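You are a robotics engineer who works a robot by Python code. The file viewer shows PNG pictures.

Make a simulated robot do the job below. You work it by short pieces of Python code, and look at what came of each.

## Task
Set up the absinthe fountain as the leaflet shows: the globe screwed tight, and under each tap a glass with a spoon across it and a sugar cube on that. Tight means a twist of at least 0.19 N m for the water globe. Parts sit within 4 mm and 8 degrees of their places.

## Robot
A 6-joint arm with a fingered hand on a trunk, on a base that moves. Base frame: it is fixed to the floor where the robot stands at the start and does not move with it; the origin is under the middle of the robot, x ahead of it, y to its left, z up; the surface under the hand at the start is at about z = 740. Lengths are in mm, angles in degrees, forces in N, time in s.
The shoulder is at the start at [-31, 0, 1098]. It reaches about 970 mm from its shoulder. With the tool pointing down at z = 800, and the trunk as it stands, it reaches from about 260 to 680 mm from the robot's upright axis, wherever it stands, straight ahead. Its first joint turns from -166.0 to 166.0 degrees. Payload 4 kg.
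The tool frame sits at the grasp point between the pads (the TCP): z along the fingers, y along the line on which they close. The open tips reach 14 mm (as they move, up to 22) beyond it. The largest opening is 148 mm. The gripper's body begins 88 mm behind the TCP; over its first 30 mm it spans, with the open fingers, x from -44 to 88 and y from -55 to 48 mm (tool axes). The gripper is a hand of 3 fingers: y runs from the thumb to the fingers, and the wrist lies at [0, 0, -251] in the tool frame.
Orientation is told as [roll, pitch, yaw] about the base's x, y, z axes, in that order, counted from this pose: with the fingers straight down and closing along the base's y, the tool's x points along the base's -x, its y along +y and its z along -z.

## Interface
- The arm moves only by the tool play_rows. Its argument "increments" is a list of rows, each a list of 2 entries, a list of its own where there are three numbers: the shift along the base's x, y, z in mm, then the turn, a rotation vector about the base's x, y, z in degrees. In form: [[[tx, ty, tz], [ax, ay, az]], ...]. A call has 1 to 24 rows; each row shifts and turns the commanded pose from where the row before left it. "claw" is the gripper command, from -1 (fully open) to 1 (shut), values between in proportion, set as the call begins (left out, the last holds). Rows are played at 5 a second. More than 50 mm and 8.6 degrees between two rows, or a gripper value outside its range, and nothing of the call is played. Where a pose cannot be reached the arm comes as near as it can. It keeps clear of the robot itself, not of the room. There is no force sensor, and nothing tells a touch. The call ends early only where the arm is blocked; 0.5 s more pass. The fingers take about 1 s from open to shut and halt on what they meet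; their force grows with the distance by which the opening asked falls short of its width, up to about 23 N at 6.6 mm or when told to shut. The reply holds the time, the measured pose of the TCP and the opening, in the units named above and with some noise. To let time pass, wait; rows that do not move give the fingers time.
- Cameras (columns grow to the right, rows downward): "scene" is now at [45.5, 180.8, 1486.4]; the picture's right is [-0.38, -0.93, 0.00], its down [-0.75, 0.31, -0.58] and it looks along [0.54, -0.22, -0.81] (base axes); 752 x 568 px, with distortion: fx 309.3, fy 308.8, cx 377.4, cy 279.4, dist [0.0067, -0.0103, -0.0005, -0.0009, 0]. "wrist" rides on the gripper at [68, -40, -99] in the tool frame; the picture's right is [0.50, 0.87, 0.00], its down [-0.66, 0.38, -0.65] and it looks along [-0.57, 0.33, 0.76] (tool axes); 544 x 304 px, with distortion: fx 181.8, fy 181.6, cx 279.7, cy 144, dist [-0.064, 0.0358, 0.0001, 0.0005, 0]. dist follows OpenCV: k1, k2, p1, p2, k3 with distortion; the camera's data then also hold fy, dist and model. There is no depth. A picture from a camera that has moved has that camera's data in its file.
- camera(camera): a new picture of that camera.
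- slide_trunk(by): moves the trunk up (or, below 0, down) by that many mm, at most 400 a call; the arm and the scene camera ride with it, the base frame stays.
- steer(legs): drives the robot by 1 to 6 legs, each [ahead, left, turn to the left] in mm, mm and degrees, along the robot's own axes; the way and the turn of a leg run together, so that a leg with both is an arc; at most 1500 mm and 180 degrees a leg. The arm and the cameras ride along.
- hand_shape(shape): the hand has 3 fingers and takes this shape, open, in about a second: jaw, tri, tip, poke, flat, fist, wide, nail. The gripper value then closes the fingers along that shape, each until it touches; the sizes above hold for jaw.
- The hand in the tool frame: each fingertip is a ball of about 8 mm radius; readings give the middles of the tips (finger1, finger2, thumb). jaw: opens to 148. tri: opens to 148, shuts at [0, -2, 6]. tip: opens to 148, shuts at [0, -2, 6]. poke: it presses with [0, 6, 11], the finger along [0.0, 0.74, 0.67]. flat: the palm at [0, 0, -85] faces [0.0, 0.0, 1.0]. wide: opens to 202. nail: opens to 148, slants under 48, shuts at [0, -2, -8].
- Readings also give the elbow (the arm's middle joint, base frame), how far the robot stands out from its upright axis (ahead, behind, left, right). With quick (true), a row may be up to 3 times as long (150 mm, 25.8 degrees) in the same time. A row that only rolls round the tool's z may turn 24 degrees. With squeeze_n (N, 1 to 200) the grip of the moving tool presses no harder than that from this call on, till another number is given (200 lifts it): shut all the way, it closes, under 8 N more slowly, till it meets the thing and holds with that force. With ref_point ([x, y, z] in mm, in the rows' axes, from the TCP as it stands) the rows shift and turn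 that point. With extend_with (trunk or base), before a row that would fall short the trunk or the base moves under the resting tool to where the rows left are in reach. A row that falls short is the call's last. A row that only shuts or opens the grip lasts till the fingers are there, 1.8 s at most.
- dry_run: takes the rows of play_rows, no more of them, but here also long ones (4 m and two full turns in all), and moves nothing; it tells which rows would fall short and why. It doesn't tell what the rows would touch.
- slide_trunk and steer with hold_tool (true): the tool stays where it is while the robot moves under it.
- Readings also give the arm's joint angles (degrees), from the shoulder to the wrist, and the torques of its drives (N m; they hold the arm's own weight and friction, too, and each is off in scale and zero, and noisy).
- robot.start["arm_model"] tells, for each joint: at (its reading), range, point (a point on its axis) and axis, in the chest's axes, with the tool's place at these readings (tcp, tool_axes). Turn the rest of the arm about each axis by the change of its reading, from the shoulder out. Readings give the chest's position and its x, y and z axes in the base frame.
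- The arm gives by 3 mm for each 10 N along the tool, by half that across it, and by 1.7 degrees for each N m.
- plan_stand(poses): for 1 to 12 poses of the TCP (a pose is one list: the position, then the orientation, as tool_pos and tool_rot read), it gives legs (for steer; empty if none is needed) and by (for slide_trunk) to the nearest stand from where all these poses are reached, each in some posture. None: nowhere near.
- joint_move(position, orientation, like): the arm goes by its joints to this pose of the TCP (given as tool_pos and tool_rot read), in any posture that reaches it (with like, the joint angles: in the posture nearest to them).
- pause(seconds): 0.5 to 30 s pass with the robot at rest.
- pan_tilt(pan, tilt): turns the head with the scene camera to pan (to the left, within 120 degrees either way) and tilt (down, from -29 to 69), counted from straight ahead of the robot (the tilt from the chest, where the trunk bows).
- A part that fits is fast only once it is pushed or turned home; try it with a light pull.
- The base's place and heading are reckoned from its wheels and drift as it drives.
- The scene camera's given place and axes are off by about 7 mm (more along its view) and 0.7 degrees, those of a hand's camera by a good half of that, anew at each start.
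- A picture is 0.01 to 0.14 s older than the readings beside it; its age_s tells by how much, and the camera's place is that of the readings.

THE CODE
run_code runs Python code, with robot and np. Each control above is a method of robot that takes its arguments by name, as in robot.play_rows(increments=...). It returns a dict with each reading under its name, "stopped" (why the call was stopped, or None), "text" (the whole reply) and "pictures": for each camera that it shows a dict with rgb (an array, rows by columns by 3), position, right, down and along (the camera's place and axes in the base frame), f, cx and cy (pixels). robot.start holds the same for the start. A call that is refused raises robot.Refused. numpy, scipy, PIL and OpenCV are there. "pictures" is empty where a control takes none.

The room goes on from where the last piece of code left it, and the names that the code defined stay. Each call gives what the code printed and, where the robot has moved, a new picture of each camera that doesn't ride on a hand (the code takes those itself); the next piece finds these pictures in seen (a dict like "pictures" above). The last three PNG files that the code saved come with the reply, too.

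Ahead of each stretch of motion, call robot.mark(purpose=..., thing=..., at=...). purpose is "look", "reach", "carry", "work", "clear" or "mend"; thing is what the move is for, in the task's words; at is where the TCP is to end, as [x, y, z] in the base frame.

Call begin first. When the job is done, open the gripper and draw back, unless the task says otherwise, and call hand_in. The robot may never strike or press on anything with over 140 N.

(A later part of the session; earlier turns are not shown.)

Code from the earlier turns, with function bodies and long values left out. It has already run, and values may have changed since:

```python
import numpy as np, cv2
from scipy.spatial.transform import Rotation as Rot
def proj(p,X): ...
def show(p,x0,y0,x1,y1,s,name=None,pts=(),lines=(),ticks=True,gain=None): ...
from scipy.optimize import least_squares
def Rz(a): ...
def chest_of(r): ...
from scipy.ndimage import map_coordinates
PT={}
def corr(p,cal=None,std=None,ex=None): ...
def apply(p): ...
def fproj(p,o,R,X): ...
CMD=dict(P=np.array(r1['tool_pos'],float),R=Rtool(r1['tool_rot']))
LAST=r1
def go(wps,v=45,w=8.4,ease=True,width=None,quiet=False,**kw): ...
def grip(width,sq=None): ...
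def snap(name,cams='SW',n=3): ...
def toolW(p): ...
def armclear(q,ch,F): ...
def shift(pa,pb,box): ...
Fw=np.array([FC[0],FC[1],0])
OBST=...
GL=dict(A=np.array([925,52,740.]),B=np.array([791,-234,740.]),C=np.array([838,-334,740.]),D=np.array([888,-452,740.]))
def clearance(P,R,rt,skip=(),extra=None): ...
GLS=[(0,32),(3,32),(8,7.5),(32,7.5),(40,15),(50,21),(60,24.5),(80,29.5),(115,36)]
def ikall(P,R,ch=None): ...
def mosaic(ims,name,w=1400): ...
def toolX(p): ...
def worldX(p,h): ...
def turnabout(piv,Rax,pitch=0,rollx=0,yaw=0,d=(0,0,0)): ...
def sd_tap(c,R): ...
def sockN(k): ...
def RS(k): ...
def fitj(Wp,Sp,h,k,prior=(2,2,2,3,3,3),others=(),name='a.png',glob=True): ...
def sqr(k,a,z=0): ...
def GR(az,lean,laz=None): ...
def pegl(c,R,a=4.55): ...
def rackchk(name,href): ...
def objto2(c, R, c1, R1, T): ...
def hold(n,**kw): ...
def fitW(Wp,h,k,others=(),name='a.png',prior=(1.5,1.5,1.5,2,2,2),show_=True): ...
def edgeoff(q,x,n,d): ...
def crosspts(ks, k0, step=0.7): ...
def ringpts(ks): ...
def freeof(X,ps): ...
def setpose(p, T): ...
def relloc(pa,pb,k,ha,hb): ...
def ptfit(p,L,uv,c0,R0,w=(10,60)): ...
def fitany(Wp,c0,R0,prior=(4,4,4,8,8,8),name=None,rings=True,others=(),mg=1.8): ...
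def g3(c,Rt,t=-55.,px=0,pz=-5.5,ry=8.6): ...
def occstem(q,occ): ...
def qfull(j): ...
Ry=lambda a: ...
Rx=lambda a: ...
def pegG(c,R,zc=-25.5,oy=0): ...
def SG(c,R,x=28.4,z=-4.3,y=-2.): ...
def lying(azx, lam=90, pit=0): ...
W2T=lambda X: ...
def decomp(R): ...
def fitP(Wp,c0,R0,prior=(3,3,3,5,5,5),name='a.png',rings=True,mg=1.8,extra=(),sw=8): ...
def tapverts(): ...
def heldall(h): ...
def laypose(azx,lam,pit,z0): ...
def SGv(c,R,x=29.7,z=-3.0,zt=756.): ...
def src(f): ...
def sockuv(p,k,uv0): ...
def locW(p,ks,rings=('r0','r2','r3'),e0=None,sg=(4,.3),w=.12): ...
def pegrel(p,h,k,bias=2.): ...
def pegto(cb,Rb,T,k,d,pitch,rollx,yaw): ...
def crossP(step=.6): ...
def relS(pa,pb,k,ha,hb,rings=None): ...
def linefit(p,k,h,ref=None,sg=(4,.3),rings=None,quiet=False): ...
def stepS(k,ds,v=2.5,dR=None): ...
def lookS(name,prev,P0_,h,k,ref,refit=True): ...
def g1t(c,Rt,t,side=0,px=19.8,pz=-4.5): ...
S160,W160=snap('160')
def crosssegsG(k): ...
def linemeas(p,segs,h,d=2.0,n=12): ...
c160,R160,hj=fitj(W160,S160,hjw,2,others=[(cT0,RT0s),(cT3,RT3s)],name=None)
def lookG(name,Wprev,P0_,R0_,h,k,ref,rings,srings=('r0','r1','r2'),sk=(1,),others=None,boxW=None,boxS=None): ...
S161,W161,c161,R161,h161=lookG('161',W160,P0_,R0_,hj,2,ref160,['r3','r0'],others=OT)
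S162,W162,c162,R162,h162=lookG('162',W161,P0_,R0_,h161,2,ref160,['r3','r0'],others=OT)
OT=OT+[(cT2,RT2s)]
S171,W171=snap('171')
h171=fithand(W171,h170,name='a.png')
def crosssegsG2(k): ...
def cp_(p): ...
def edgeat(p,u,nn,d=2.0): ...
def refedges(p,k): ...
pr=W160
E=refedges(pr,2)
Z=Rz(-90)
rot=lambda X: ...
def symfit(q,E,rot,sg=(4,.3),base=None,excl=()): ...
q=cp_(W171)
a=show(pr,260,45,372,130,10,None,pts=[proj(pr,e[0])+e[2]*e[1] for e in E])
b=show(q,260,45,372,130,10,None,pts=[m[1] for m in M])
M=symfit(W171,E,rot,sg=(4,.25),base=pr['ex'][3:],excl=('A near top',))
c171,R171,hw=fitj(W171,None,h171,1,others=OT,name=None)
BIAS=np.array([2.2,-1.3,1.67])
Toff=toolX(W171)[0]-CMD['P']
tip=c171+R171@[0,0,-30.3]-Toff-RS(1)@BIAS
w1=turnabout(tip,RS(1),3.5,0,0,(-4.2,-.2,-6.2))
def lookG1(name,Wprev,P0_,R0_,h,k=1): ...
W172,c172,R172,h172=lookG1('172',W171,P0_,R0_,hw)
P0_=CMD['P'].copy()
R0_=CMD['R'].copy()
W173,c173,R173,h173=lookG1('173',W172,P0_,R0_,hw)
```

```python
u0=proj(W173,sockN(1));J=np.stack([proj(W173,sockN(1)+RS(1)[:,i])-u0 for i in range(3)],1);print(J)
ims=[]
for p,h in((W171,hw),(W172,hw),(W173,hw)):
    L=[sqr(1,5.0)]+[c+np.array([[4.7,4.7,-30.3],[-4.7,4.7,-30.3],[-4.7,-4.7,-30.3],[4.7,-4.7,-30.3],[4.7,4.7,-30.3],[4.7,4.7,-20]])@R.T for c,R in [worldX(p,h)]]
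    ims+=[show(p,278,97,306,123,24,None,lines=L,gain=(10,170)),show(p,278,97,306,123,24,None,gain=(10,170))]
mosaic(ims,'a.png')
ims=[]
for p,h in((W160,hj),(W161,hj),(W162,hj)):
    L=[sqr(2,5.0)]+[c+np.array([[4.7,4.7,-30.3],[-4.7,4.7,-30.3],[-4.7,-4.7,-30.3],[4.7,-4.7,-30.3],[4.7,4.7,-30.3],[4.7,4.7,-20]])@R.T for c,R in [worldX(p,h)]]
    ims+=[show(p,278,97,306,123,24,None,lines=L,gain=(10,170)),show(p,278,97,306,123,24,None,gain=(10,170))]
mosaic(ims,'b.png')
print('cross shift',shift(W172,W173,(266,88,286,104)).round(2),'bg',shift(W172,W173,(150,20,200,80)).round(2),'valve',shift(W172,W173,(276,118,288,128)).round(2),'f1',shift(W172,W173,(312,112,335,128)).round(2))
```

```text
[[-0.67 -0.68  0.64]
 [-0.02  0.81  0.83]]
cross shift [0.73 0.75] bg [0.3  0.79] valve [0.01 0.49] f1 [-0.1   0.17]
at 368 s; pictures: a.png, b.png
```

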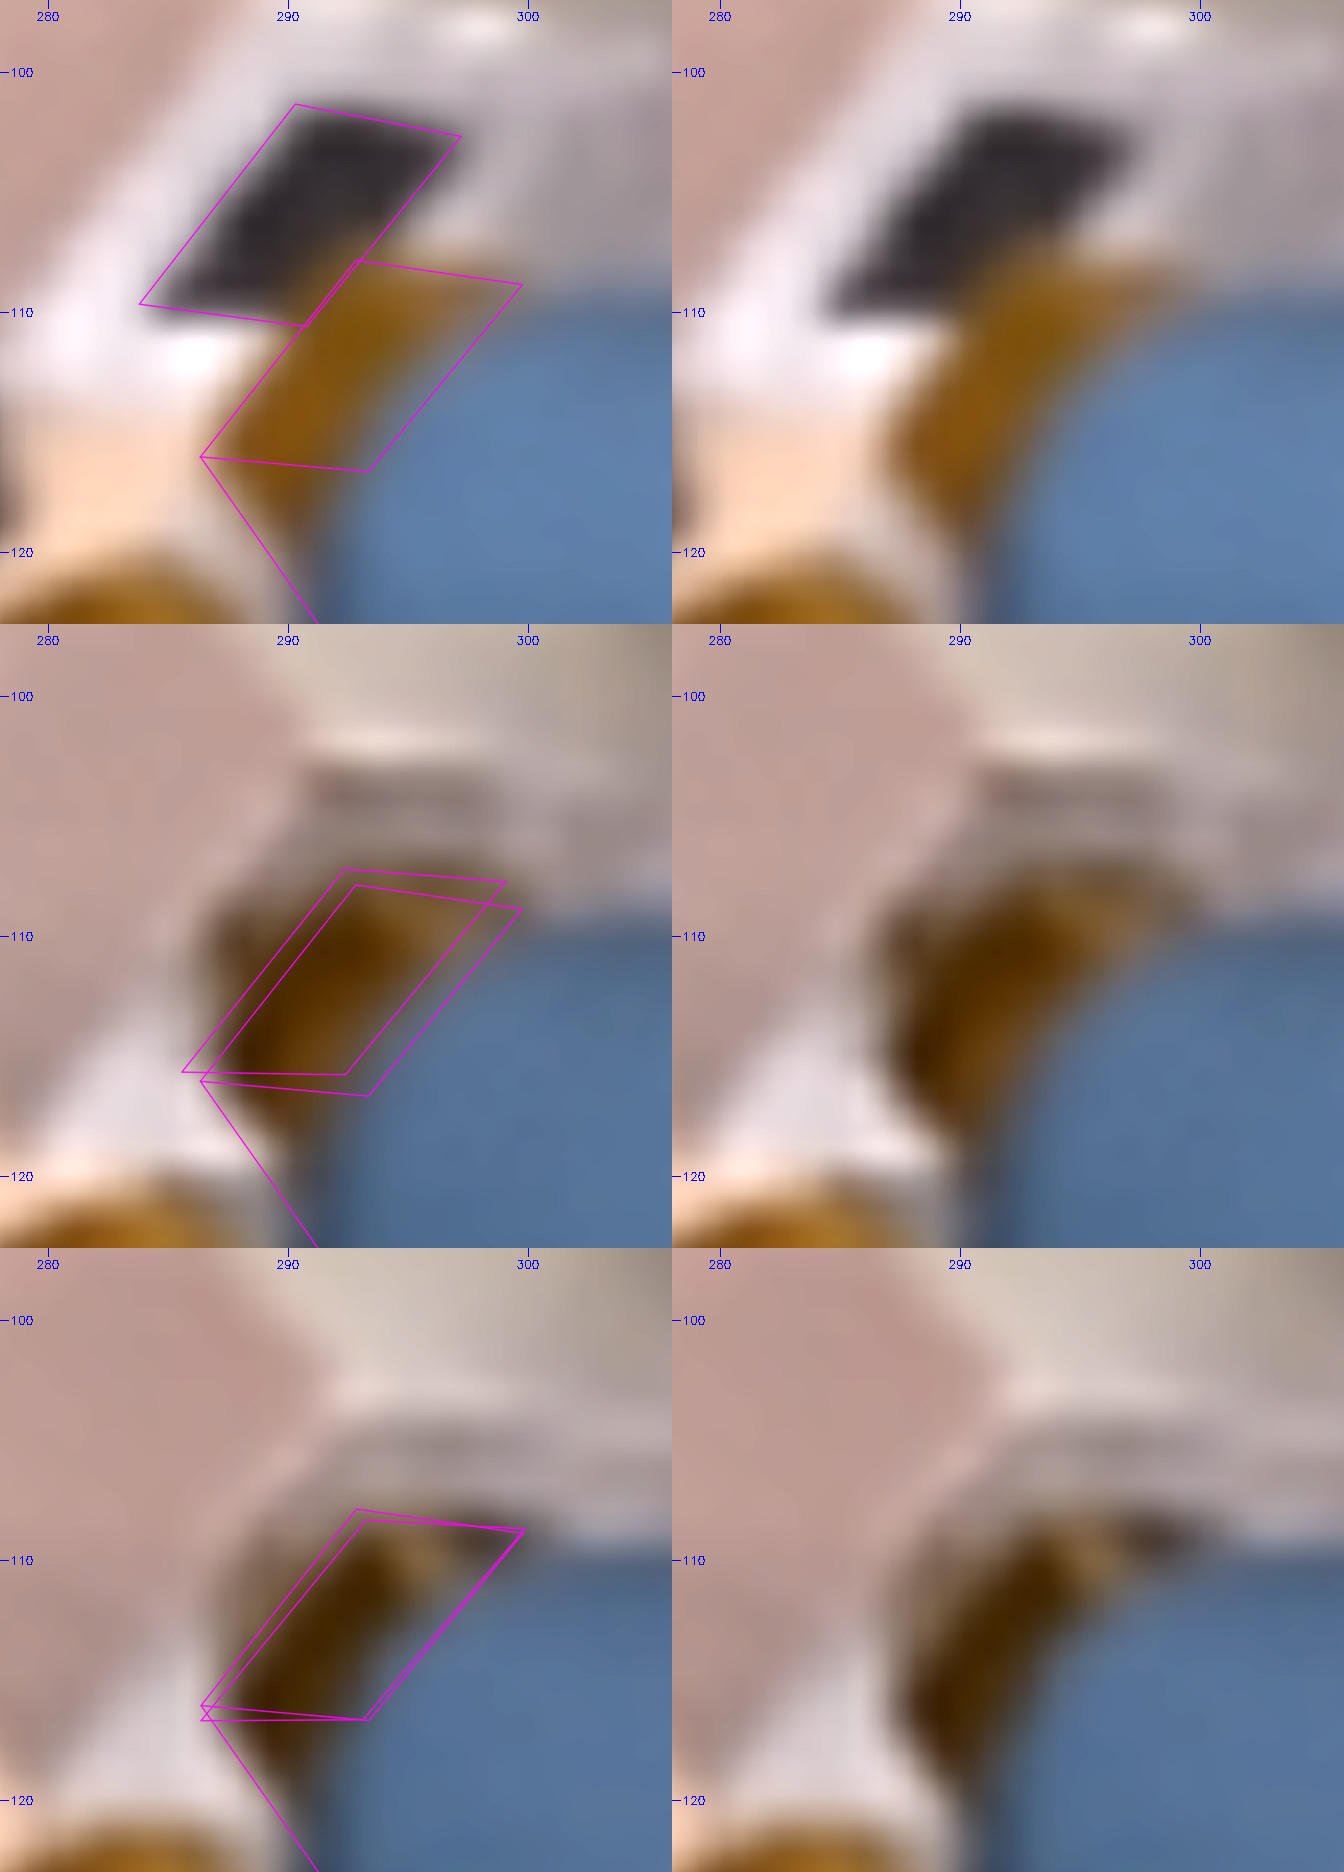

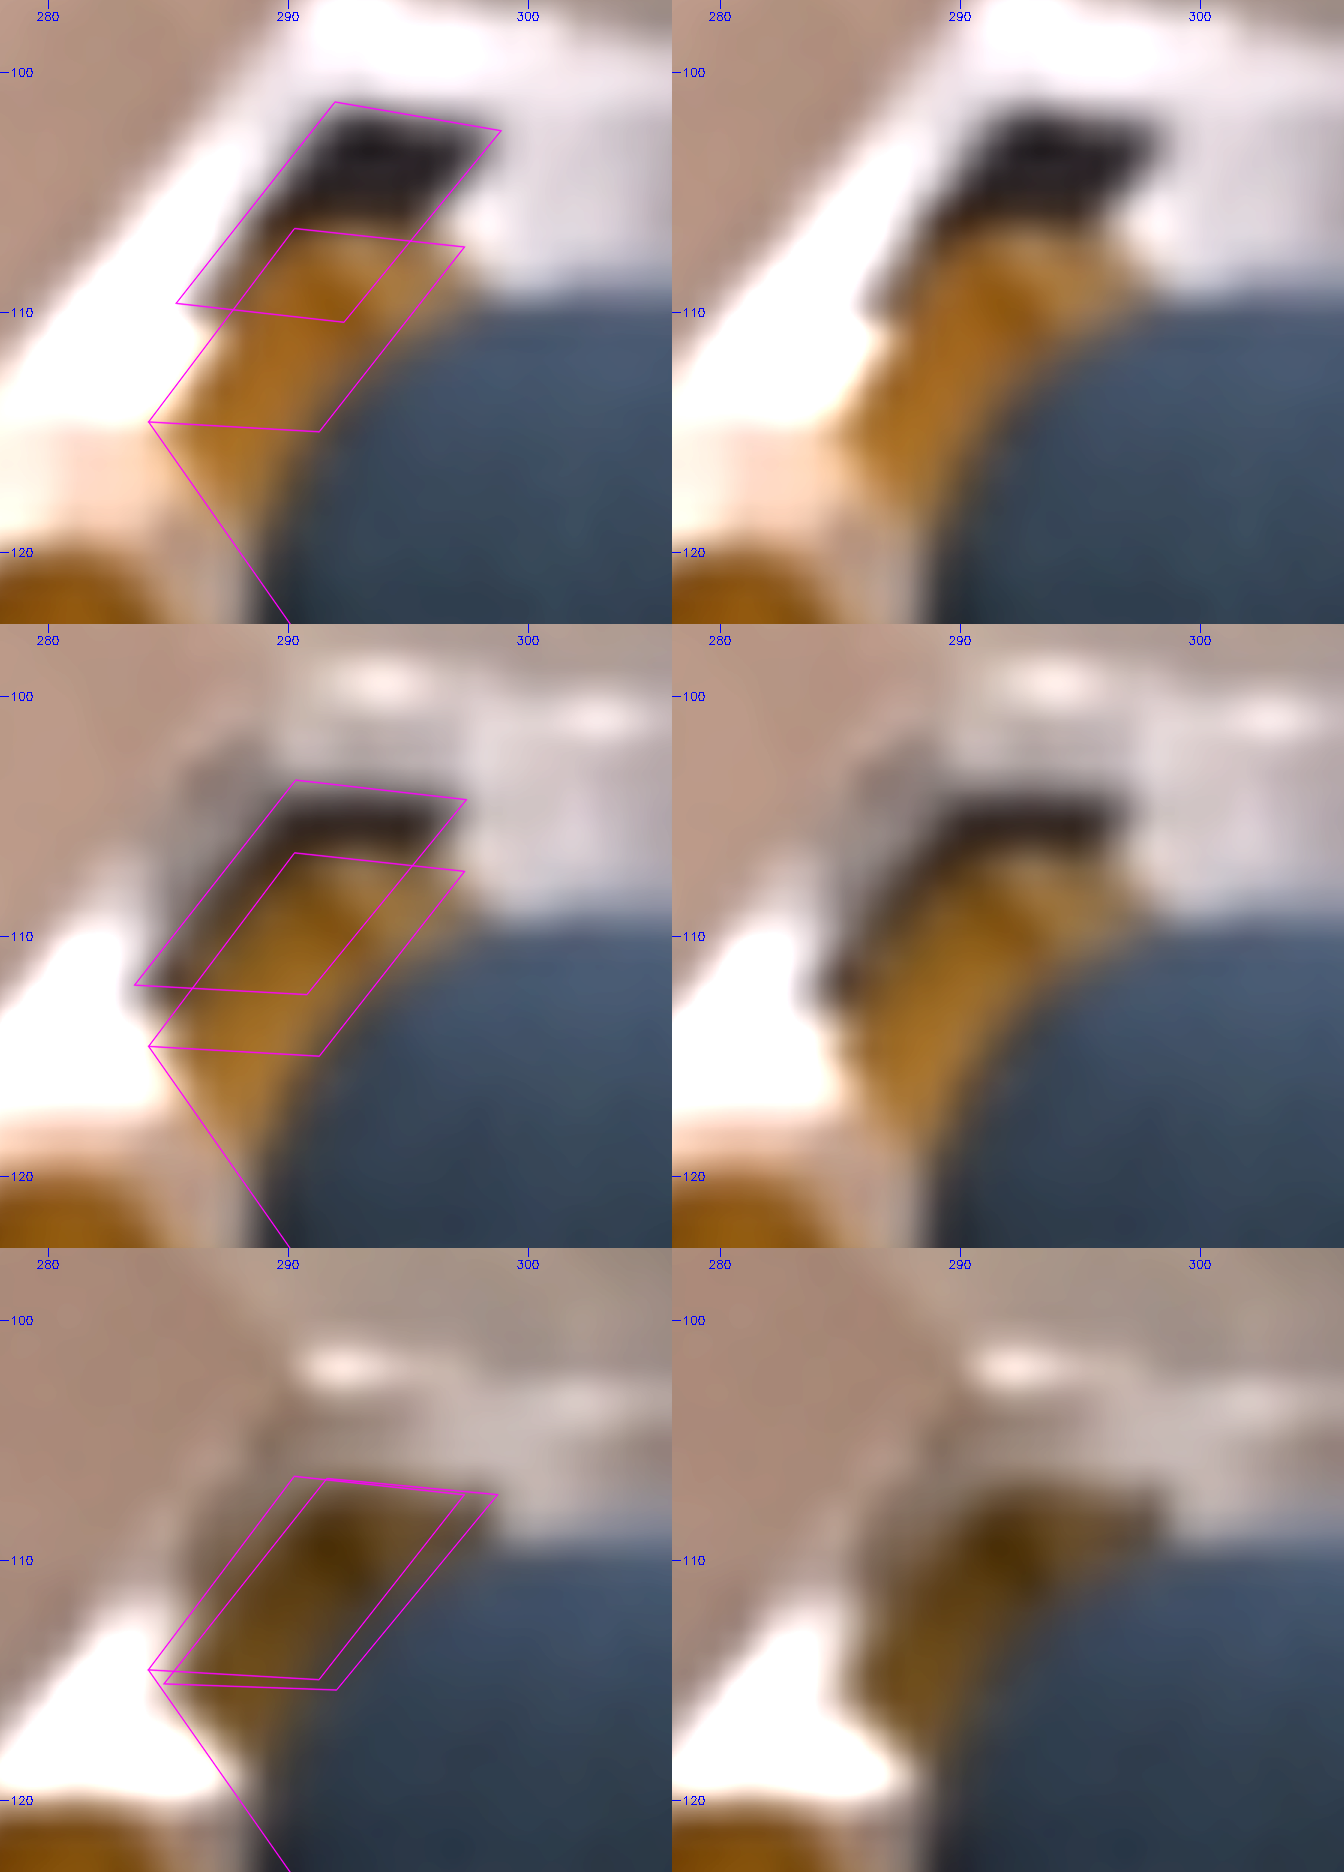

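```python
P0_=CMD['P'].copy();R0_=CMD['R'].copy()
stepS(1,[[-.6,.1,.5],[-.7,.1,0],[0,0,-1.5]],v=.8)
W174,c174,R174,h174=lookG1('174',W173,P0_,R0_,hw)
print('cross shift',shift(W173,W174,(266,88,286,104)).round(2),'valve',shift(W173,W174,(276,118,288,128)).round(2))
p=W174;L=[sqr(1,5.0)]+[c+np.array([[4.7,4.7,-30.3],[-4.7,4.7,-30.3],[-4.7,-4.7,-30.3],[4.7,-4.7,-30.3],[4.7,4.7,-30.3],[4.7,4.7,-20]])@R.T for c,R in [worldX(p,hw)]]
mosaic([show(p,278,97,306,123,24,None,lines=L,gain=(10,170)),show(p,278,97,306,123,24,None,gain=(10,170))],'b.png')
```

```text
t 369.4 pos [552.8, -29.8, 971.0] rot [39.2, -1.2, -112.4] err [-0.08  0.34  0.1 ] [0.37 0.09 0.21] w 40.0  
  tips [[10.0, 6.2, 5.8], [-8.1, 5.0, 5.9], [-0.1, -44.3, 4.9]] q [-13.8, 4.1, 0.0, 140.0, -73.7, 41.3, 135.1] tau [0.03, -10.04, -0.39, -4.37, -0.31, 0.48, 0.0]
expected [-0.49 -0.11 -1.97]
tap shift px: spout [-0.26  0.13] handle [0.04 0.2 ]
ex [-2.61  0.66  0.29 -0.65  1.53 -0.48] sd [1.04 1.61 0.87 0.61 0.38 0.22] {'A end top': (np.float64(0.07), 9), 'A far vert': (np.float64(0.04), 10), 'A end bot': (np.float64(-0.0), 6), 'A near bot': (np.float64(-0.02), 10), 'B near top': (np.float64(-0.01), 10), 'B near bot': (np.float64(0.36), 11), 'B end vert': (np.float64(-0.02), 7)}
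by cross [-1.44 -0.05 -4.09]
 d [-0.12  0.18 -0.34 -0.35 -1.13 -0.45] sd [0.36 0.28 0.25 0.4  0.49 0.42]
 n [155] rms 0.28
 tips in tap [array([ 20.6, -11. ,  -6.3]), array([20.4,  7.2, -6. ]), array([ 60. ,   3.3, -36.2])]
hand axis in tap: lean out 38.4  side -0.7 tool x in tap [ 0.06 -1.   -0.06]
 angles (pitch,roll,yaw) [ 1.7 -1.3 -0.8] peg tip [ 0.82 -0.15 -5.01]
refit [-1.38  1.15 -6.68]
cross shift [0.52 2.18] valve [-0.64  0.17]
at 369 s; pictures: scene, a.png, b.png
```

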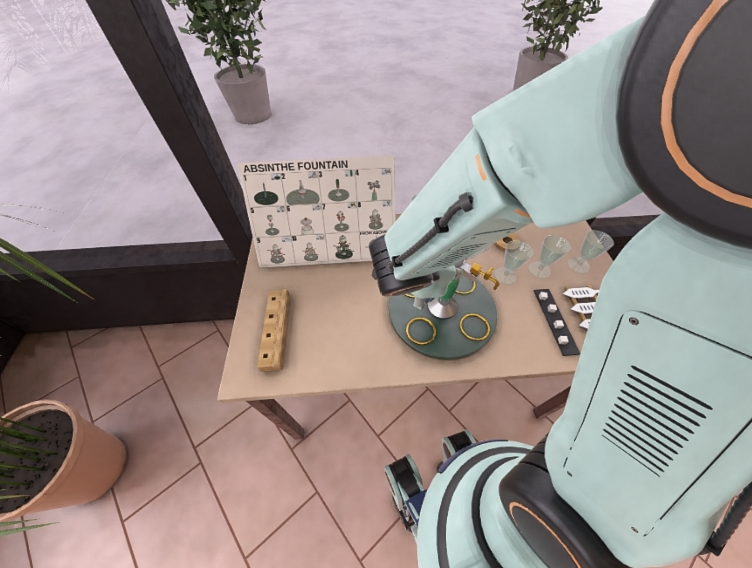

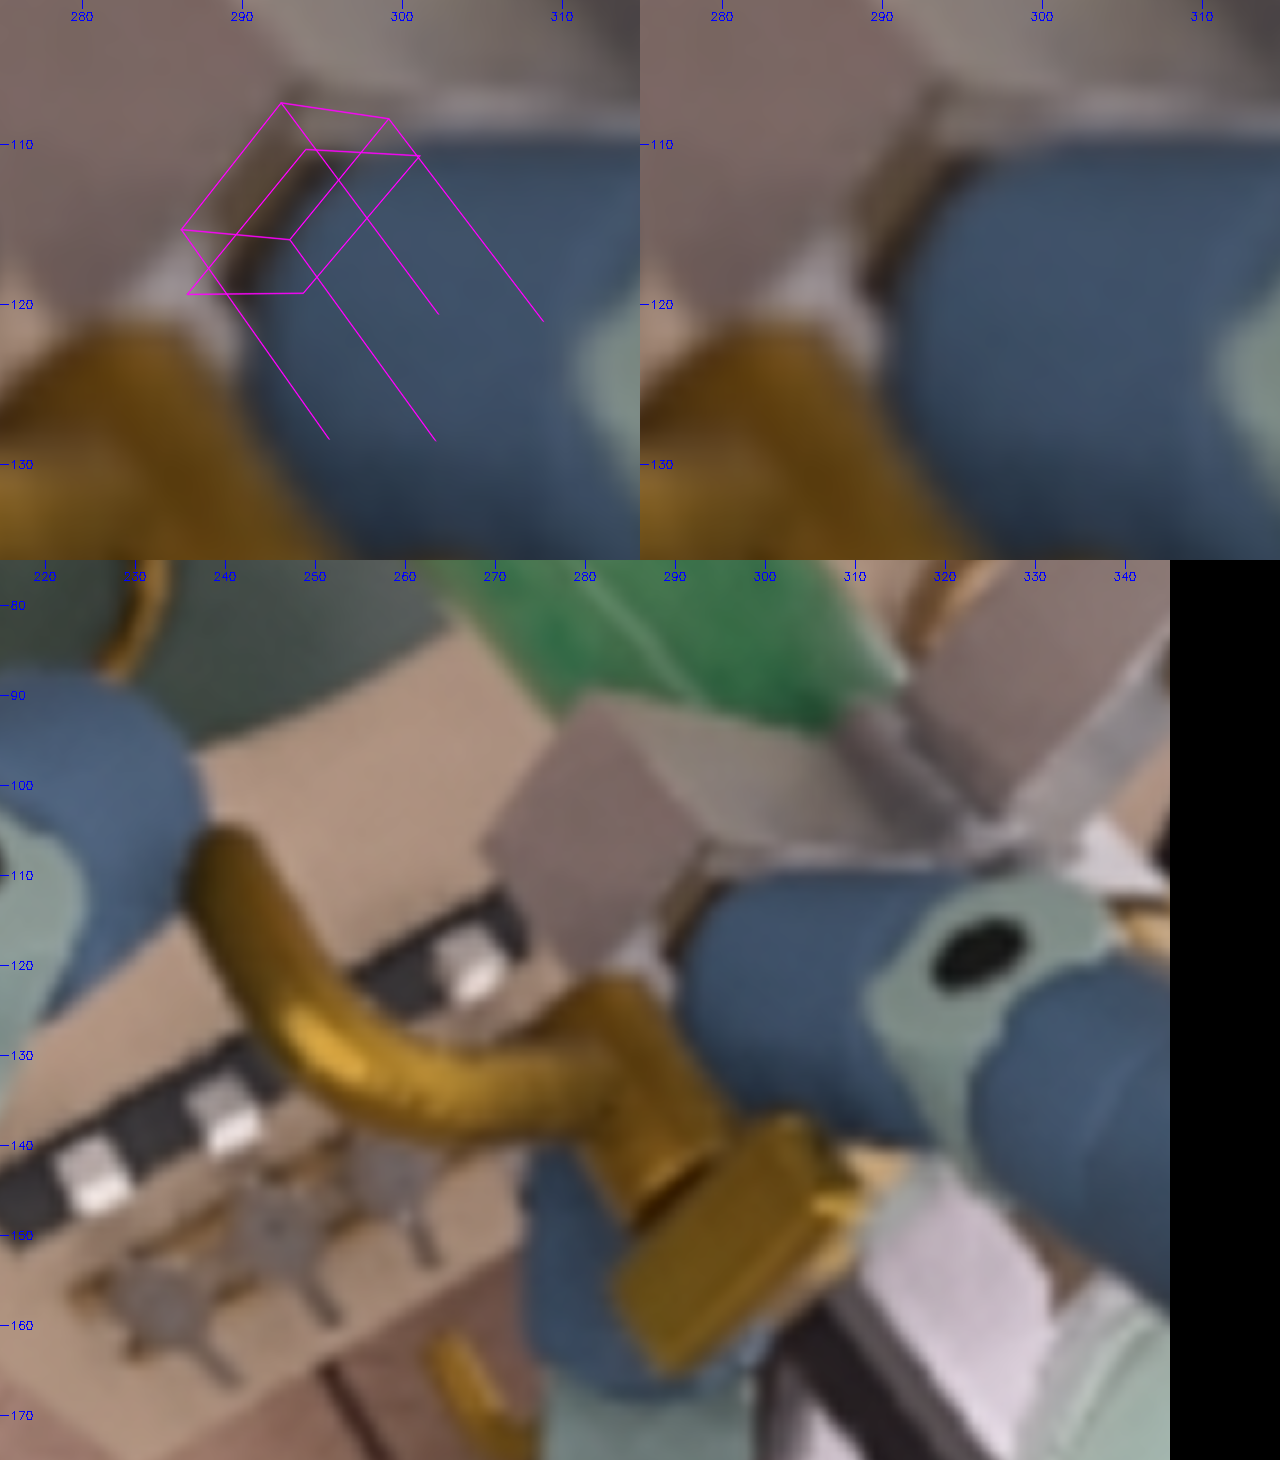

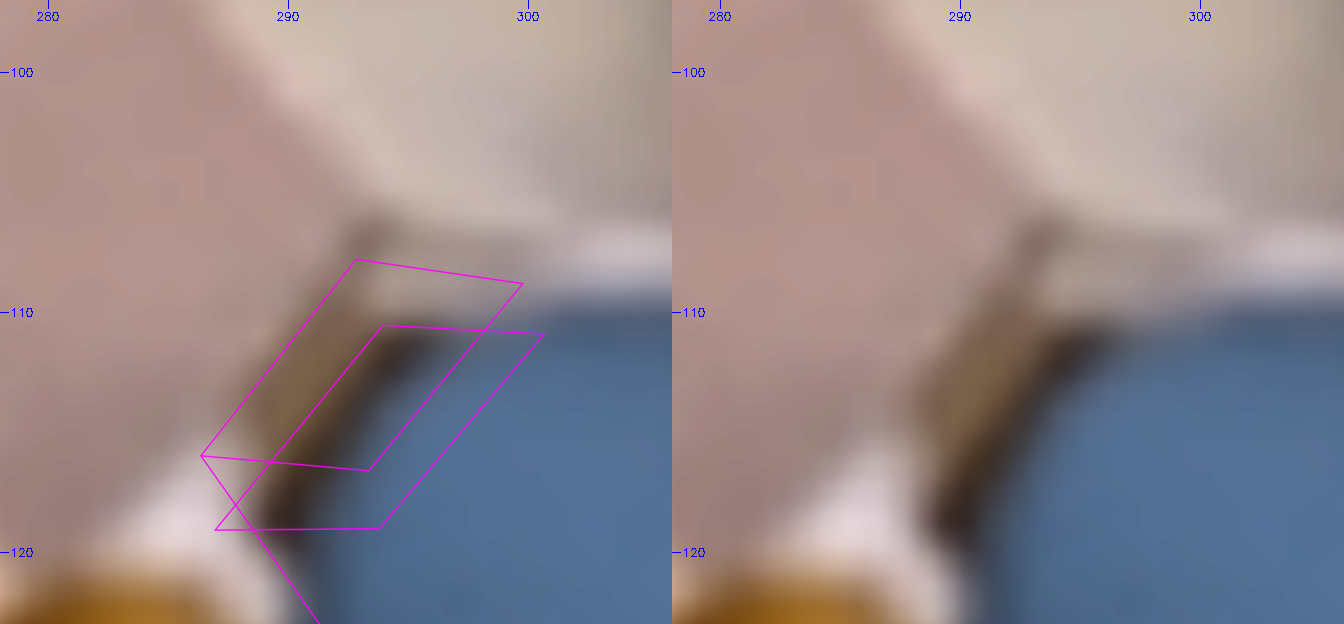

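```python
P0_=CMD['P'].copy();R0_=CMD['R'].copy();Toff=toolX(W174)[0]-CMD['P'];piv=sockN(1)+[0,0,-2]-Toff
w1=turnabout(piv,RS(1),-.8,0,0,(.5,0,-3));w2=turnabout(piv,RS(1),-1.2,0,0,(.6,0,-10.6))
go([w1,w2],v=2.3,w=1,ease=False)
W175,c175,R175,h175=lookG1('175',W174,P0_,R0_,h174)
```

```text
t 370.7 pos [553.5, -28.8, 961.6] rot [38.6, -1.3, -112.6] err [0.72 1.24 0.7 ] [ 0.01 -0.42 -0.01] w 39.9  
  tips [[10.0, 6.2, 5.8], [-8.1, 5.0, 5.9], [-0.1, -44.3, 4.9]] q [-13.4, 5.4, 0.0, 140.1, -74.8, 40.3, 136.6] tau [-0.53, -10.42, -0.25, -4.39, -0.1, 0.23, -0.04]
expected [ -0.71   1.09 -17.29]
tap shift px: spout [ 0.41 -0.78] handle [-0.17  0.27]
ex [-1.5   1.7   0.97 -0.19  1.04 -1.05] sd [0.64 0.92 0.57 0.35 0.24 0.12] {'A end top': (np.float64(0.08), 4), 'A far vert': (np.float64(0.24), 4), 'A end bot': (np.float64(0.07), 6), 'A near bot': (np.float64(-0.02), 10), 'B near top': (np.float64(0.25), 10), 'B near bot': (np.float64(-0.28), 12), 'B end vert': (np.float64(0.08), 7)}
by cross [ -2.12   1.64 -16.48]
 d [-0.02  0.    0.01  0.04  0.09  0.04] sd [0.36 0.28 0.25 0.4  0.53 0.43]
 n [161] rms 0.27
 tips in tap [array([ 20.9, -11. ,  -6.1]), array([20.6,  7.1, -5.7]), array([ 60.2,   3.7, -36. ])]
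hand axis in tap: lean out 38.5  side -0.7 tool x in tap [ 0.06 -1.   -0.07]
 angles (pitch,roll,yaw) [ 0.1 -1.6 -1.3] peg tip [ -0.13   0.38 -15.09]
refit [ -2.33   1.68 -16.76]
at 371 s; pictures: scene, a.png
```

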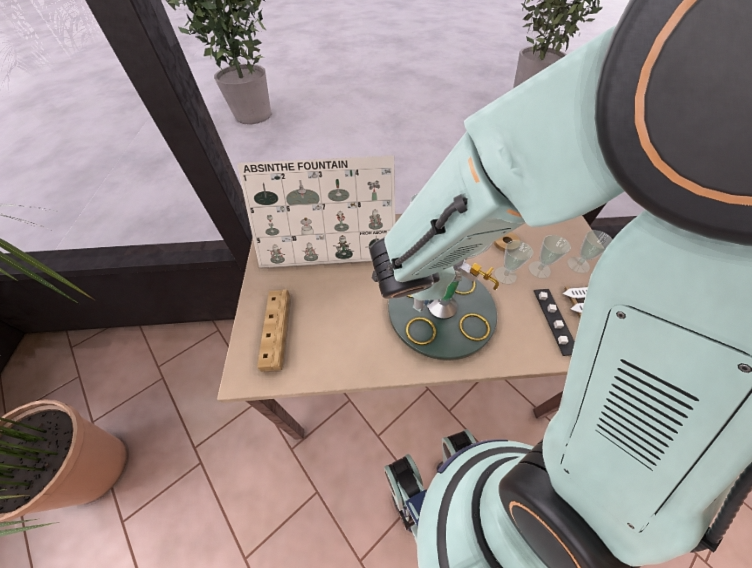

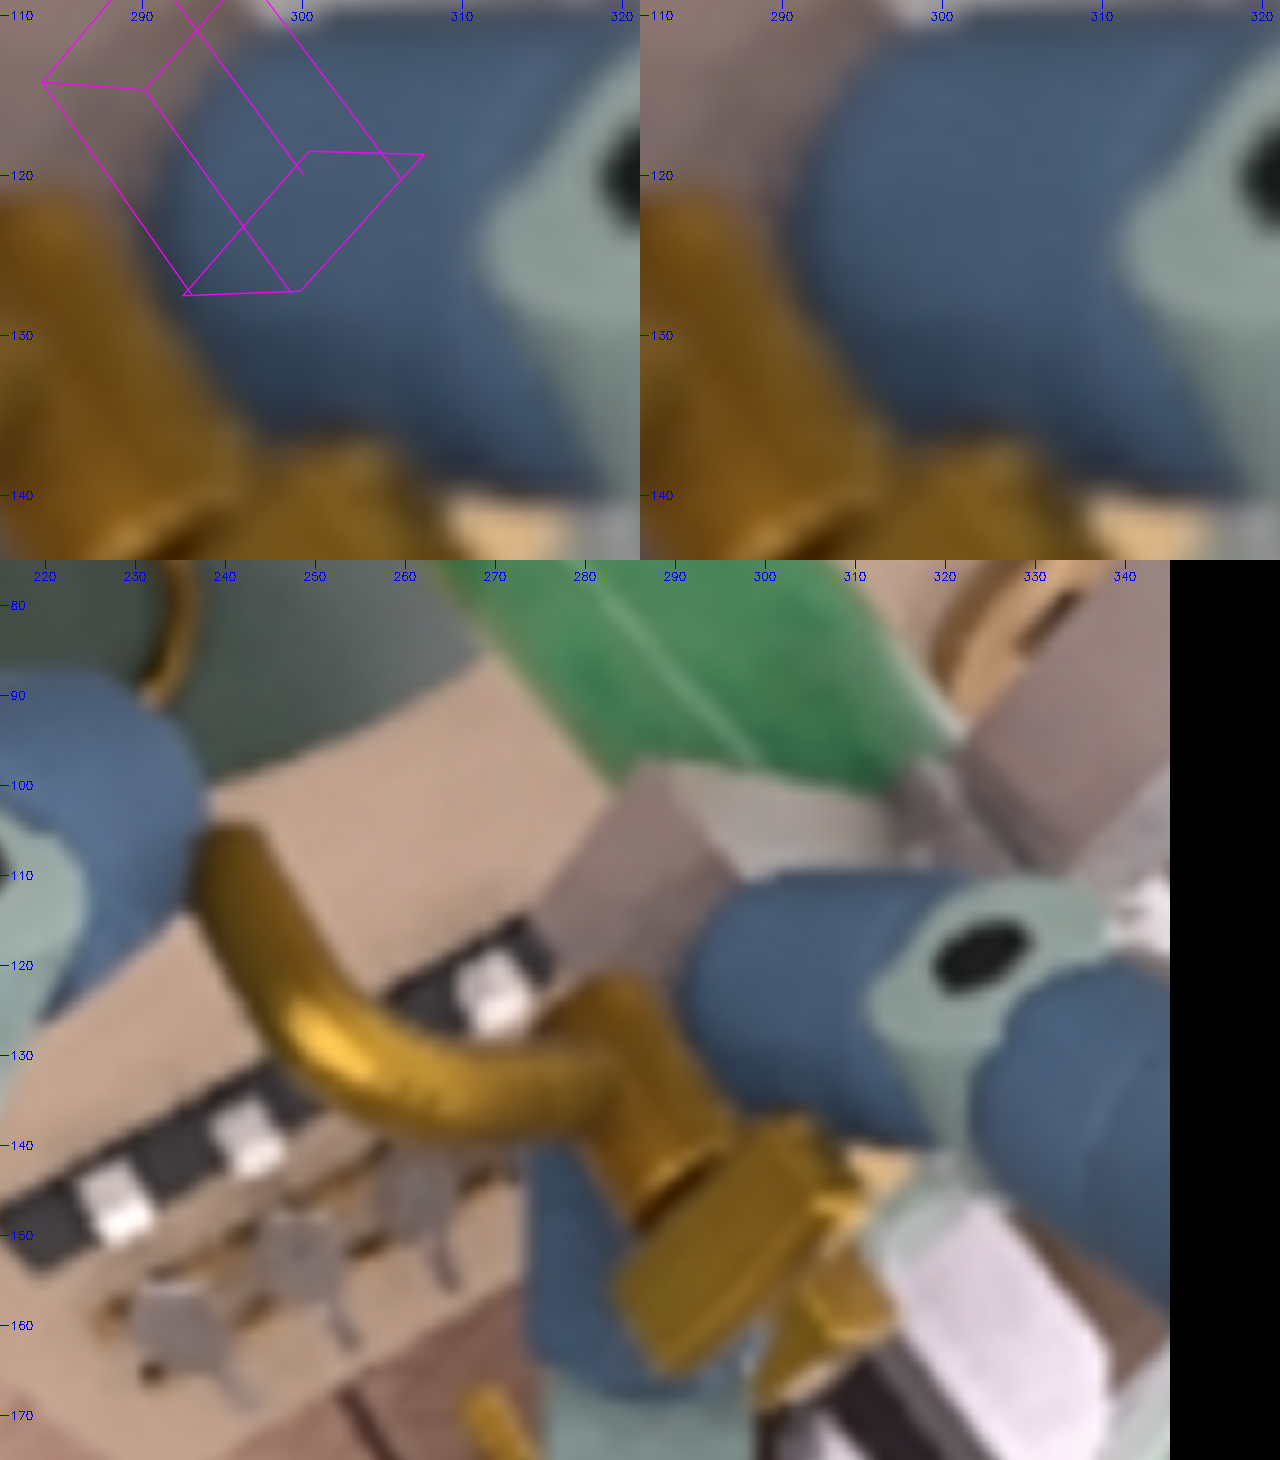

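```python
robot.mark(purpose='clear',thing='tap 4',at=(CMD['P']+RS(1)@[35,0,35]).round().tolist())
grip(88)
W176=snap('176','W');setpose(W176,toolX(W175));symfit(W176,E,rot,sg=(4,.25),base=pr['ex'][3:],excl=('A near top','s y-','s x+'))
cT1,RT1s=fitany(W176,c175,R175,prior=(2,2,2,4,4,4),name='a.png',others=OT)
print(((cT1+RT1s@[0,0,-31]-sockN(1))@RS(1)).round(2),Rot.from_matrix(RS(1).T@RT1s).as_euler('yxz',degrees=True).round(1))
cT1=cT1-RS(1)@[1,-.5,.8];OBST['T1']=sd_tap(cT1,RT1s);OT=OT+[(cT1,RT1s)]
show(W176,200,0,420,190,6,'b.png')
print(GLS);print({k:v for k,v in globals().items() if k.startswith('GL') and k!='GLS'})
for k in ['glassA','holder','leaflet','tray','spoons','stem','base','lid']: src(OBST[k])
```

```text
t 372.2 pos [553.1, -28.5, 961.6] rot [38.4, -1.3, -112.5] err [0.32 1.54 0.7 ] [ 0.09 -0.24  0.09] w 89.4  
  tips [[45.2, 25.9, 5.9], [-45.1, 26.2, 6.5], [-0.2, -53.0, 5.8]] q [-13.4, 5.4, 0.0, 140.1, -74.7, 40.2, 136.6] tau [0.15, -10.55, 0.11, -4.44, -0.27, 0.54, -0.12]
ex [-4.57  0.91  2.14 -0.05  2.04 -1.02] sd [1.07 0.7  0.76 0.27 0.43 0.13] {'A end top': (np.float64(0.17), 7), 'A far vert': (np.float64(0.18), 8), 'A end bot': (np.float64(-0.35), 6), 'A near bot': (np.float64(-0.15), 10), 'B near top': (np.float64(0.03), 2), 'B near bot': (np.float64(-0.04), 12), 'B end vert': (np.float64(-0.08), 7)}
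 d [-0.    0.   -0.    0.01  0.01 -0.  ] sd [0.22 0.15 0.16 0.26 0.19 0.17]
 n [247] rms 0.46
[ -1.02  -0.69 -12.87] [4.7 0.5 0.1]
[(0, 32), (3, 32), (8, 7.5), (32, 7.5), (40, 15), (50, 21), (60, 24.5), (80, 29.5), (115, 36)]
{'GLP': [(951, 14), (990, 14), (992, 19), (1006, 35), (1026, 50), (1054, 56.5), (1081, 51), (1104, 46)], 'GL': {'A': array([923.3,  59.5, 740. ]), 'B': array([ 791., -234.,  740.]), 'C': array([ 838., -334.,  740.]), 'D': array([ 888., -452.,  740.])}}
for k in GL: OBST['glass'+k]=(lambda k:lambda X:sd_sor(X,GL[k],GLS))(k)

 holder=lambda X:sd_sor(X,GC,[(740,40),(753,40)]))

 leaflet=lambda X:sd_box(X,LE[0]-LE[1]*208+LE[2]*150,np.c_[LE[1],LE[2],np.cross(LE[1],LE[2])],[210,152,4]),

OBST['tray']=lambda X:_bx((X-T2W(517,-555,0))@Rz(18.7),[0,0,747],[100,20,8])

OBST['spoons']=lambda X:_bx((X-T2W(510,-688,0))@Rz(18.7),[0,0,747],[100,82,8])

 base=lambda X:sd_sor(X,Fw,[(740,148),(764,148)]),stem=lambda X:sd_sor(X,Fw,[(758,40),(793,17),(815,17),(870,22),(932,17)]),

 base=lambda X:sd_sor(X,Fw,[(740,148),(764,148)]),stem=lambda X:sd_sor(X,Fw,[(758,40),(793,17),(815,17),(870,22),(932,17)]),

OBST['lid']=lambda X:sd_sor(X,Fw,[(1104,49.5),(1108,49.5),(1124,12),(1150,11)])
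at 372 s; pictures: scene, a.png, b.png
```

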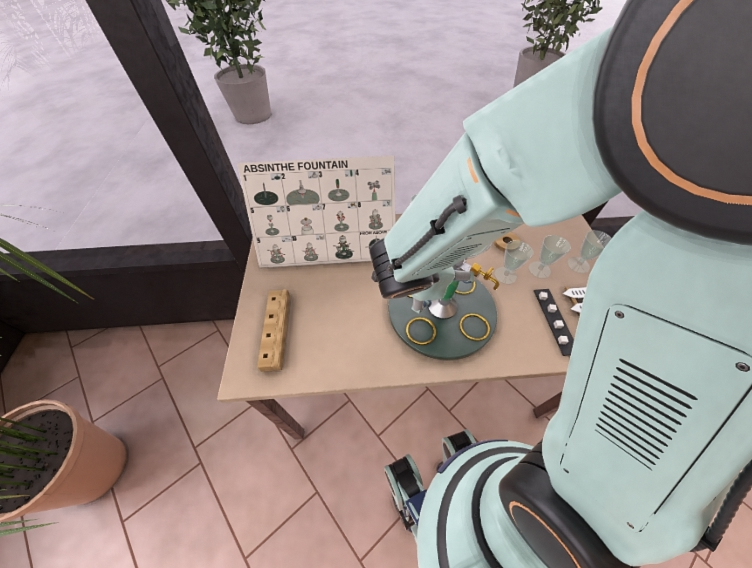

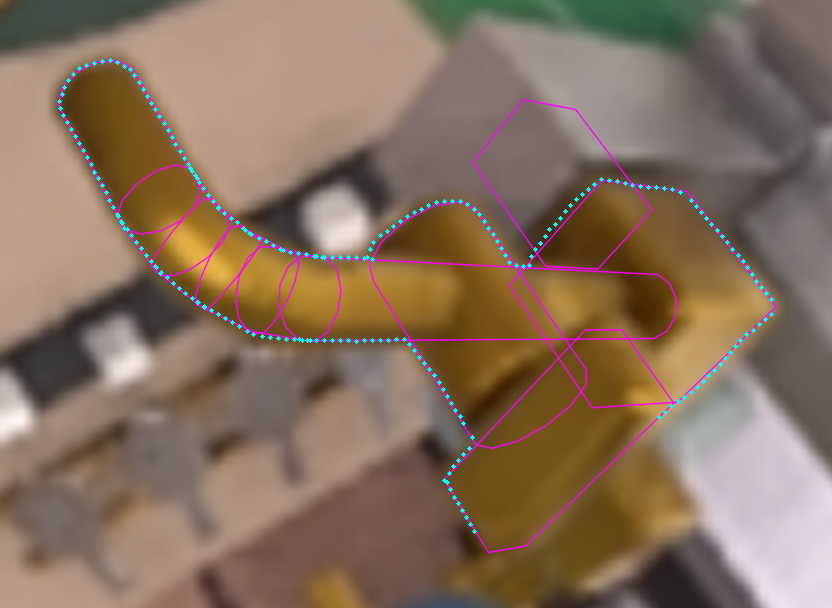

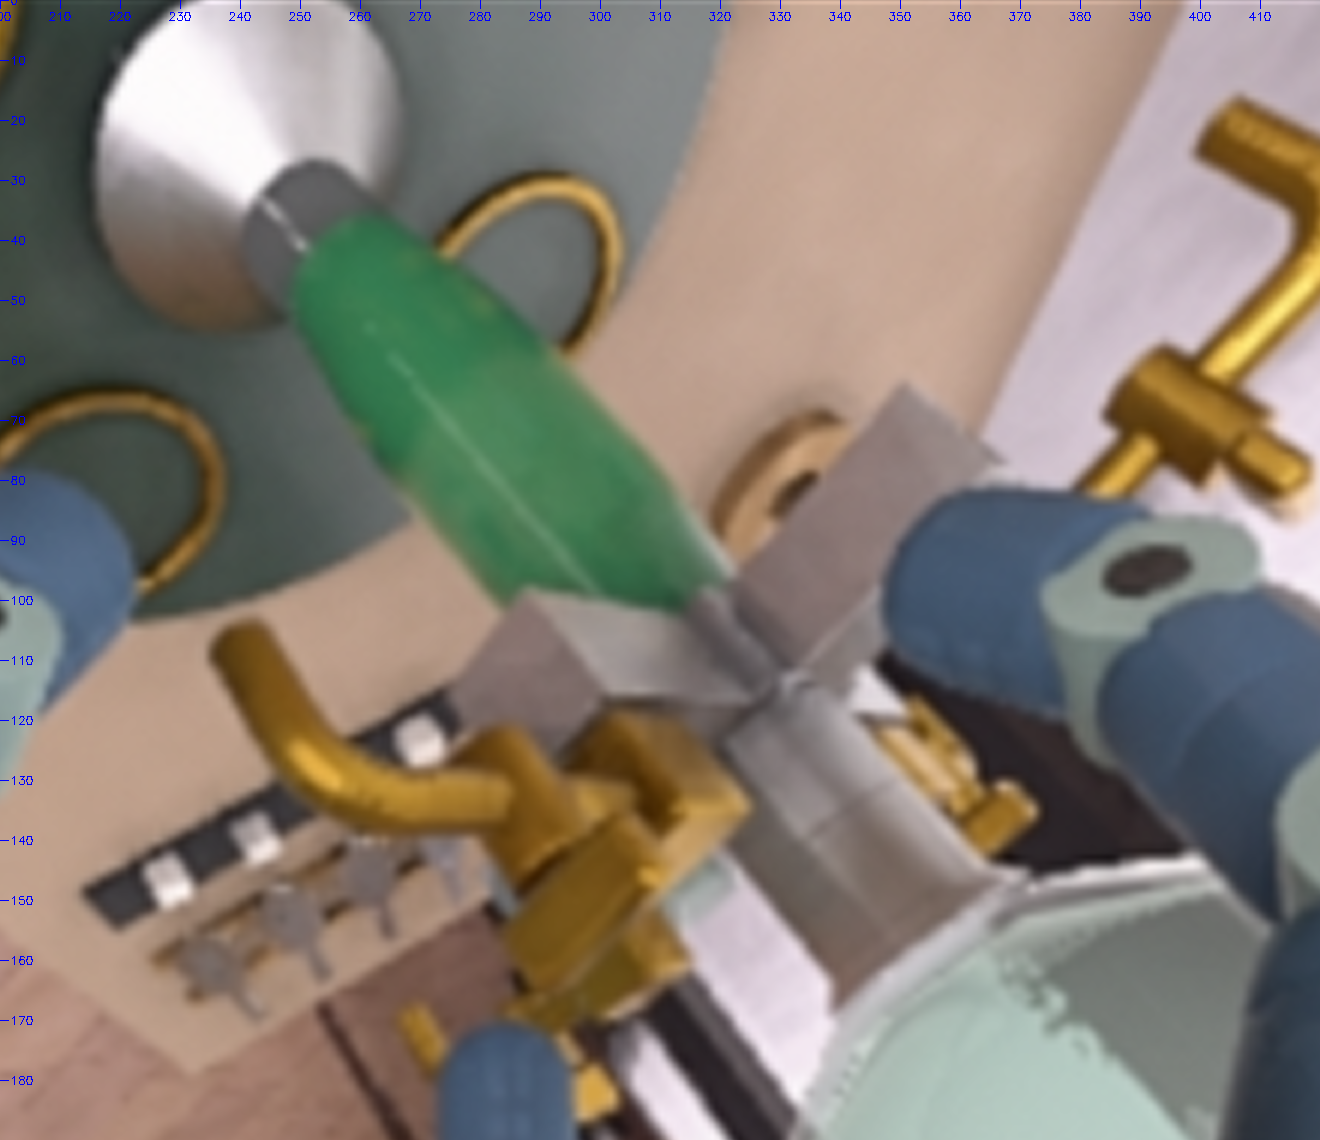

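```python
print(LAST['trunk travel left (down, up)'],LAST['shape'])
def glR(h): return np.interp(h,[g[0] for g in GLS],[g[1] for g in GLS])
def gg(base,lam,L=50,side=-1,h=90,rf=15.):
    # jaw grip: thumb horizontal at az lam+side*90, wrist toward lam
    R=GR(lam+side*90,L,lam);Rr=glR(h)+8.6;o=.866*rf*np.cos(np.radians(L));y=rf/2-np.sqrt(Rr**2-o**2)
    return np.array(base,float)+[0,0,h]-R@[0,y,6],R,Rr-y
ST=[np.r_[PT['r%d'%k][:2],758.5] for k in range(4)];print(ST)
ch=chest_of(LAST)
def opt(base,lam,L,side,skip=()):
    P,R,rth=gg(base,lam,L,side);j=ikall(P,R)
    if isinstance(j,str): return print(lam,j)
    cle=clearance(P,R,80,skip);print(lam,j,'arm %.0f'%armclear(qfull(j),ch,Fw),{n:(round(float(d)),str(l)) for n,(d,l) in cle.items() if d<22})
for L in (50,):
    for nm,side,lams in (('A',-1,(230,245,260,275,290)),('B',-1,(205,220,240)),('C',1,(180,195,210)),('D',1,(170,190,205))):
        print('pick',nm,side)
        for lam in lams: opt(GL[nm],lam,L,side)
    for k,side,lams in ((3,-1,(260,275,290,305)),(2,-1,(235,250,265,280)),(1,1,(115,130,145,160)),(0,1,(110,125,140,155))):
        print('place',k,side)
        for lam in lams: opt(ST[k],lam,L,side)
```

```text
[-250.0, 67.0] jaw
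[array([665.7,  29.6, 758.5]), array([531.55, -15.93, 758.5 ]), array([ 577.41, -150.02,  758.5 ]), array([ 711.4 , -104.53,  758.5 ])]
pick A -1
230 [ 27.  58.  70.  90.  33. -26.] arm 7 {'glassA': (3, 'f3mid')}
245 [ 29.  65.  54.  72.  48. -17.] arm 11 {'glassA': (3, 'f3mid')}
260 none 2
275 none 53
290 none 97
pick B -1
205 [ 53.  44. 114. 122.  44. -66.] arm 151 {'glassB': (3, 'f3mid')}
220 [ 56.  48. 104. 100.  49. -58.] arm 180 {'glassB': (3, 'f3mid'), 'glassC': (13, 'f2tip')}
240 [ 58.  54.  88.  76.  59. -49.] arm 198 {'glassB': (3, 'f3mid'), 'glassC': (-13, 'f2mid')}
pick C 1
180 [ 48.  44. 113. 157.  35. 107.] arm 117 {'glassB': (0, 'f1dist'), 'glassC': (3, 'f3mid')}
195 [ 54.  45. 110. 130.  40. 116.] arm 162 {'glassB': (19, 'f1tip'), 'glassC': (3, 'f3mid')}
210 [ 59.  48. 104. 106.  46. 123.] arm 201 {'glassC': (3, 'f3mid'), 'tray': (19, 'f1tip')}
pick D 1
170 [ 55.  51.  96. 151.  25. 117.] arm 179 {'glassC': (2, 'f1mid'), 'glassD': (3, 'f3mid')}
190 [ 62.  53.  91. 113.  36. 134.] arm 216 {'glassD': (3, 'f3mid')}
205 [ 66.  57.  83.  92.  46. 141.] arm 224 {'glassD': (3, 'f3mid')}
place 3 -1
260 [ 47.  46. 100.  72.  61. -57.] arm 122 {'glassB': (2, 'f2prox'), 'T3': (20, 'cam')}
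275 [ 45.  50.  88.  60.  70. -55.] arm 119 {'glassB': (2, 'f2prox')}
290 [ 43.  55.  76.  50.  79. -54.] arm 111 {'glassB': (19, 'f2prox')}
305 [ 39.  61.  63.  41.  89. -56.] arm 79 {}
place 2 -1
235 [ 58.  36. 139. 101.  57. -87.] arm 177 {}
250 [ 58.  38. 130.  84.  58. -81.] arm 176 {}
265 [ 55.  40. 120.  69.  61. -76.] arm 162 {'T2': (22, 'cam')}
280 [ 52.  42. 112.  56.  66. -73.] arm 147 {'stem': (11, 'f1tip'), 'T2': (21, 'cam')}
place 1 1
115 [-18.  40. 111. -51.  64.  71.] arm 151 {'stem': (7, 'f2tip'), 'cross': (21, 'f2dist')}
130 [-21.  37. 119. -64.  59.  74.] arm 165 {}
145 [-24.  35. 128. -79.  55.  79.] arm 179 {}
160 [-25.  33. 138. -98.  53.  87.] arm 183 {}
place 0 1
110 [ -9.  52.  78. -47.  75.  52.] arm 118 {}
125 [-12.  47.  90. -58.  65.  53.] arm 130 {}
140 [-13.  42. 102. -72.  56.  57.] arm 126 {}
155 [-13.  39. 113. -90.  49.  64.] arm 113 {}
at 372 s; pictures: none, as the robot has not moved
```

```python
for L in (60,70):
    print('=== L',L)
    for nm,side,lams in (('A',-1,(235,245,255,262,270)),('B',-1,(205,215)),('C',1,(200,210)),('D',1,(190,205))):
        print('pick',nm,side)
        for lam in lams: opt(GL[nm],lam,L,side)
    for k,side,lams in ((3,-1,(260,275,290)),(2,-1,(250,265)),(1,1,(130,145)),(0,1,(125,140))):
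        print('place',k,side)
        for lam in lams: opt(ST[k],lam,L,side)
```

```text
=== L 60
pick A -1
235 [ 30.  62.  69. 101.  44. -40.] arm 10 {'glassA': (5, 'f3dist')}
245 [ 31.  68.  56.  87.  52. -31.] arm 6 {'glassA': (5, 'f3dist')}
255 [ 32.  77.  36.  75.  63. -21.] arm -6 {'glassA': (5, 'f3dist')}
262 none 10
270 none 41
pick B -1
205 [ 55.  49. 115. 129.  58. -75.] arm 162 {'glassB': (5, 'f3dist'), 'tray': (21, 'f2dist')}
215 [ 58.  51. 108. 114.  59. -69.] arm 188 {'glassB': (5, 'f3dist'), 'glassC': (18, 'f2tip')}
pick C 1
200 [ 57.  50. 111. 130.  55. 108.] arm 179 {'glassC': (5, 'f3dist')}
210 [ 61.  52. 105. 115.  58. 113.] arm 211 {'glassC': (5, 'f3dist'), 'tray': (19, 'f1dist')}
pick D 1
190 [ 63.  56.  94. 127.  47. 119.] arm 214 {'glassD': (5, 'f3dist')}
205 [ 68.  60.  85. 104.  54. 128.] arm 228 {'glassD': (5, 'f3dist')}
place 3 -1
260 [ 49.  51.  98.  77.  70. -63.] arm 133 {'glassB': (1, 'f2prox')}
275 [ 47.  56.  84.  64.  78. -59.] arm 128 {'glassB': (-5, 'f2prox')}
290 [ 44.  61.  70.  54.  88. -56.] arm 106 {'glassB': (4, 'palm')}
place 2 -1
250 [ 61.  44. 127.  84.  68. -86.] arm 195 {'base': (17, 'f2tip')}
265 [ 58.  46. 117.  70.  71. -80.] arm 182 {'base': (17, 'f2tip')}
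place 1 1
130 [-24.  43. 116. -65.  68.  78.] arm 186 {'base': (17, 'f1tip')}
145 [-27.  41. 126. -80.  65.  85.] arm 198 {'base': (17, 'f1tip')}
place 0 1
125 [-14.  52.  87. -63.  74.  58.] arm 140 {}
140 [-16.  47. 100. -77.  65.  64.] arm 144 {}
=== L 70
pick A -1
235 [ 31.  66.  69. 113.  53. -51.] arm 4 {'table': (17, 'f2tip'), 'glassA': (6, 'f3dist')}
245 [ 32.  72.  56.  98.  59. -41.] arm -0 {'table': (17, 'f2tip'), 'glassA': (6, 'f3dist')}
255 [ 33.  82.  33.  85.  67. -27.] arm -2 {'table': (17, 'f2tip'), 'glassA': (6, 'f3dist')}
262 none 19
270 none 48
pick B -1
205 [ 56.  55. 114. 132.  71. -80.] arm 168 {'table': (17, 'f2tip'), 'glassB': (6, 'f3dist'), 'glassC': (18, 'f2tip'), 'tray': (18, 'f2mid')}
215 [ 59.  56. 107. 118.  71. -75.] arm 193 {'table': (17, 'f2tip'), 'glassB': (6, 'f3dist'), 'glassC': (14, 'f2tip')}
pick C 1
200 [ 58.  56. 110. 134.  69. 103.] arm 184 {'table': (17, 'f1tip'), 'glassB': (15, 'f1tip'), 'glassC': (6, 'f3dist')}
210 [ 62.  58. 104. 119.  69. 107.] arm 206 {'table': (17, 'f1tip'), 'glassB': (21, 'f1tip'), 'glassC': (6, 'f3dist'), 'tray': (16, 'f1mid')}
pick D 1
190 [ 64.  61.  95. 134.  60. 112.] arm 210 {'table': (17, 'f1tip'), 'glassD': (6, 'f3dist')}
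205 [ 69.  65.  84. 112.  64. 121.] arm 227 {'table': (17, 'f1tip'), 'glassD': (6, 'f3dist')}
place 3 -1
260 [ 50.  57.  95.  81.  79. -67.] arm 138 {'glassB': (-2, 'palm')}
275 [ 48.  62.  80.  69.  87. -61.] arm 124 {'glassB': (-11, 'f2prox')}
290 [ 45.  68.  63.  59.  97. -56.] arm 96 {'glassB': (-11, 'palm')}
place 2 -1
250 [ 63.  51. 124.  83.  78. -90.] arm 209 {'base': (11, 'f2tip')}
265 [ 60.  53. 113.  70.  80. -83.] arm 197 {'base': (11, 'f2tip')}
place 1 1
130 [-26.  49. 112. -66.  78.  81.] arm 200 {'base': (11, 'f1tip')}
145 [-30.  48. 123. -80.  75.  89.] arm 217 {'base': (11, 'f1tip')}
place 0 1
125 [-16.  58.  83. -67.  83.  61.] arm 147 {}
140 [-18.  53.  97. -81.  75.  68.] arm 155 {}
at 372 s; pictures: none, as the robot has not moved
```

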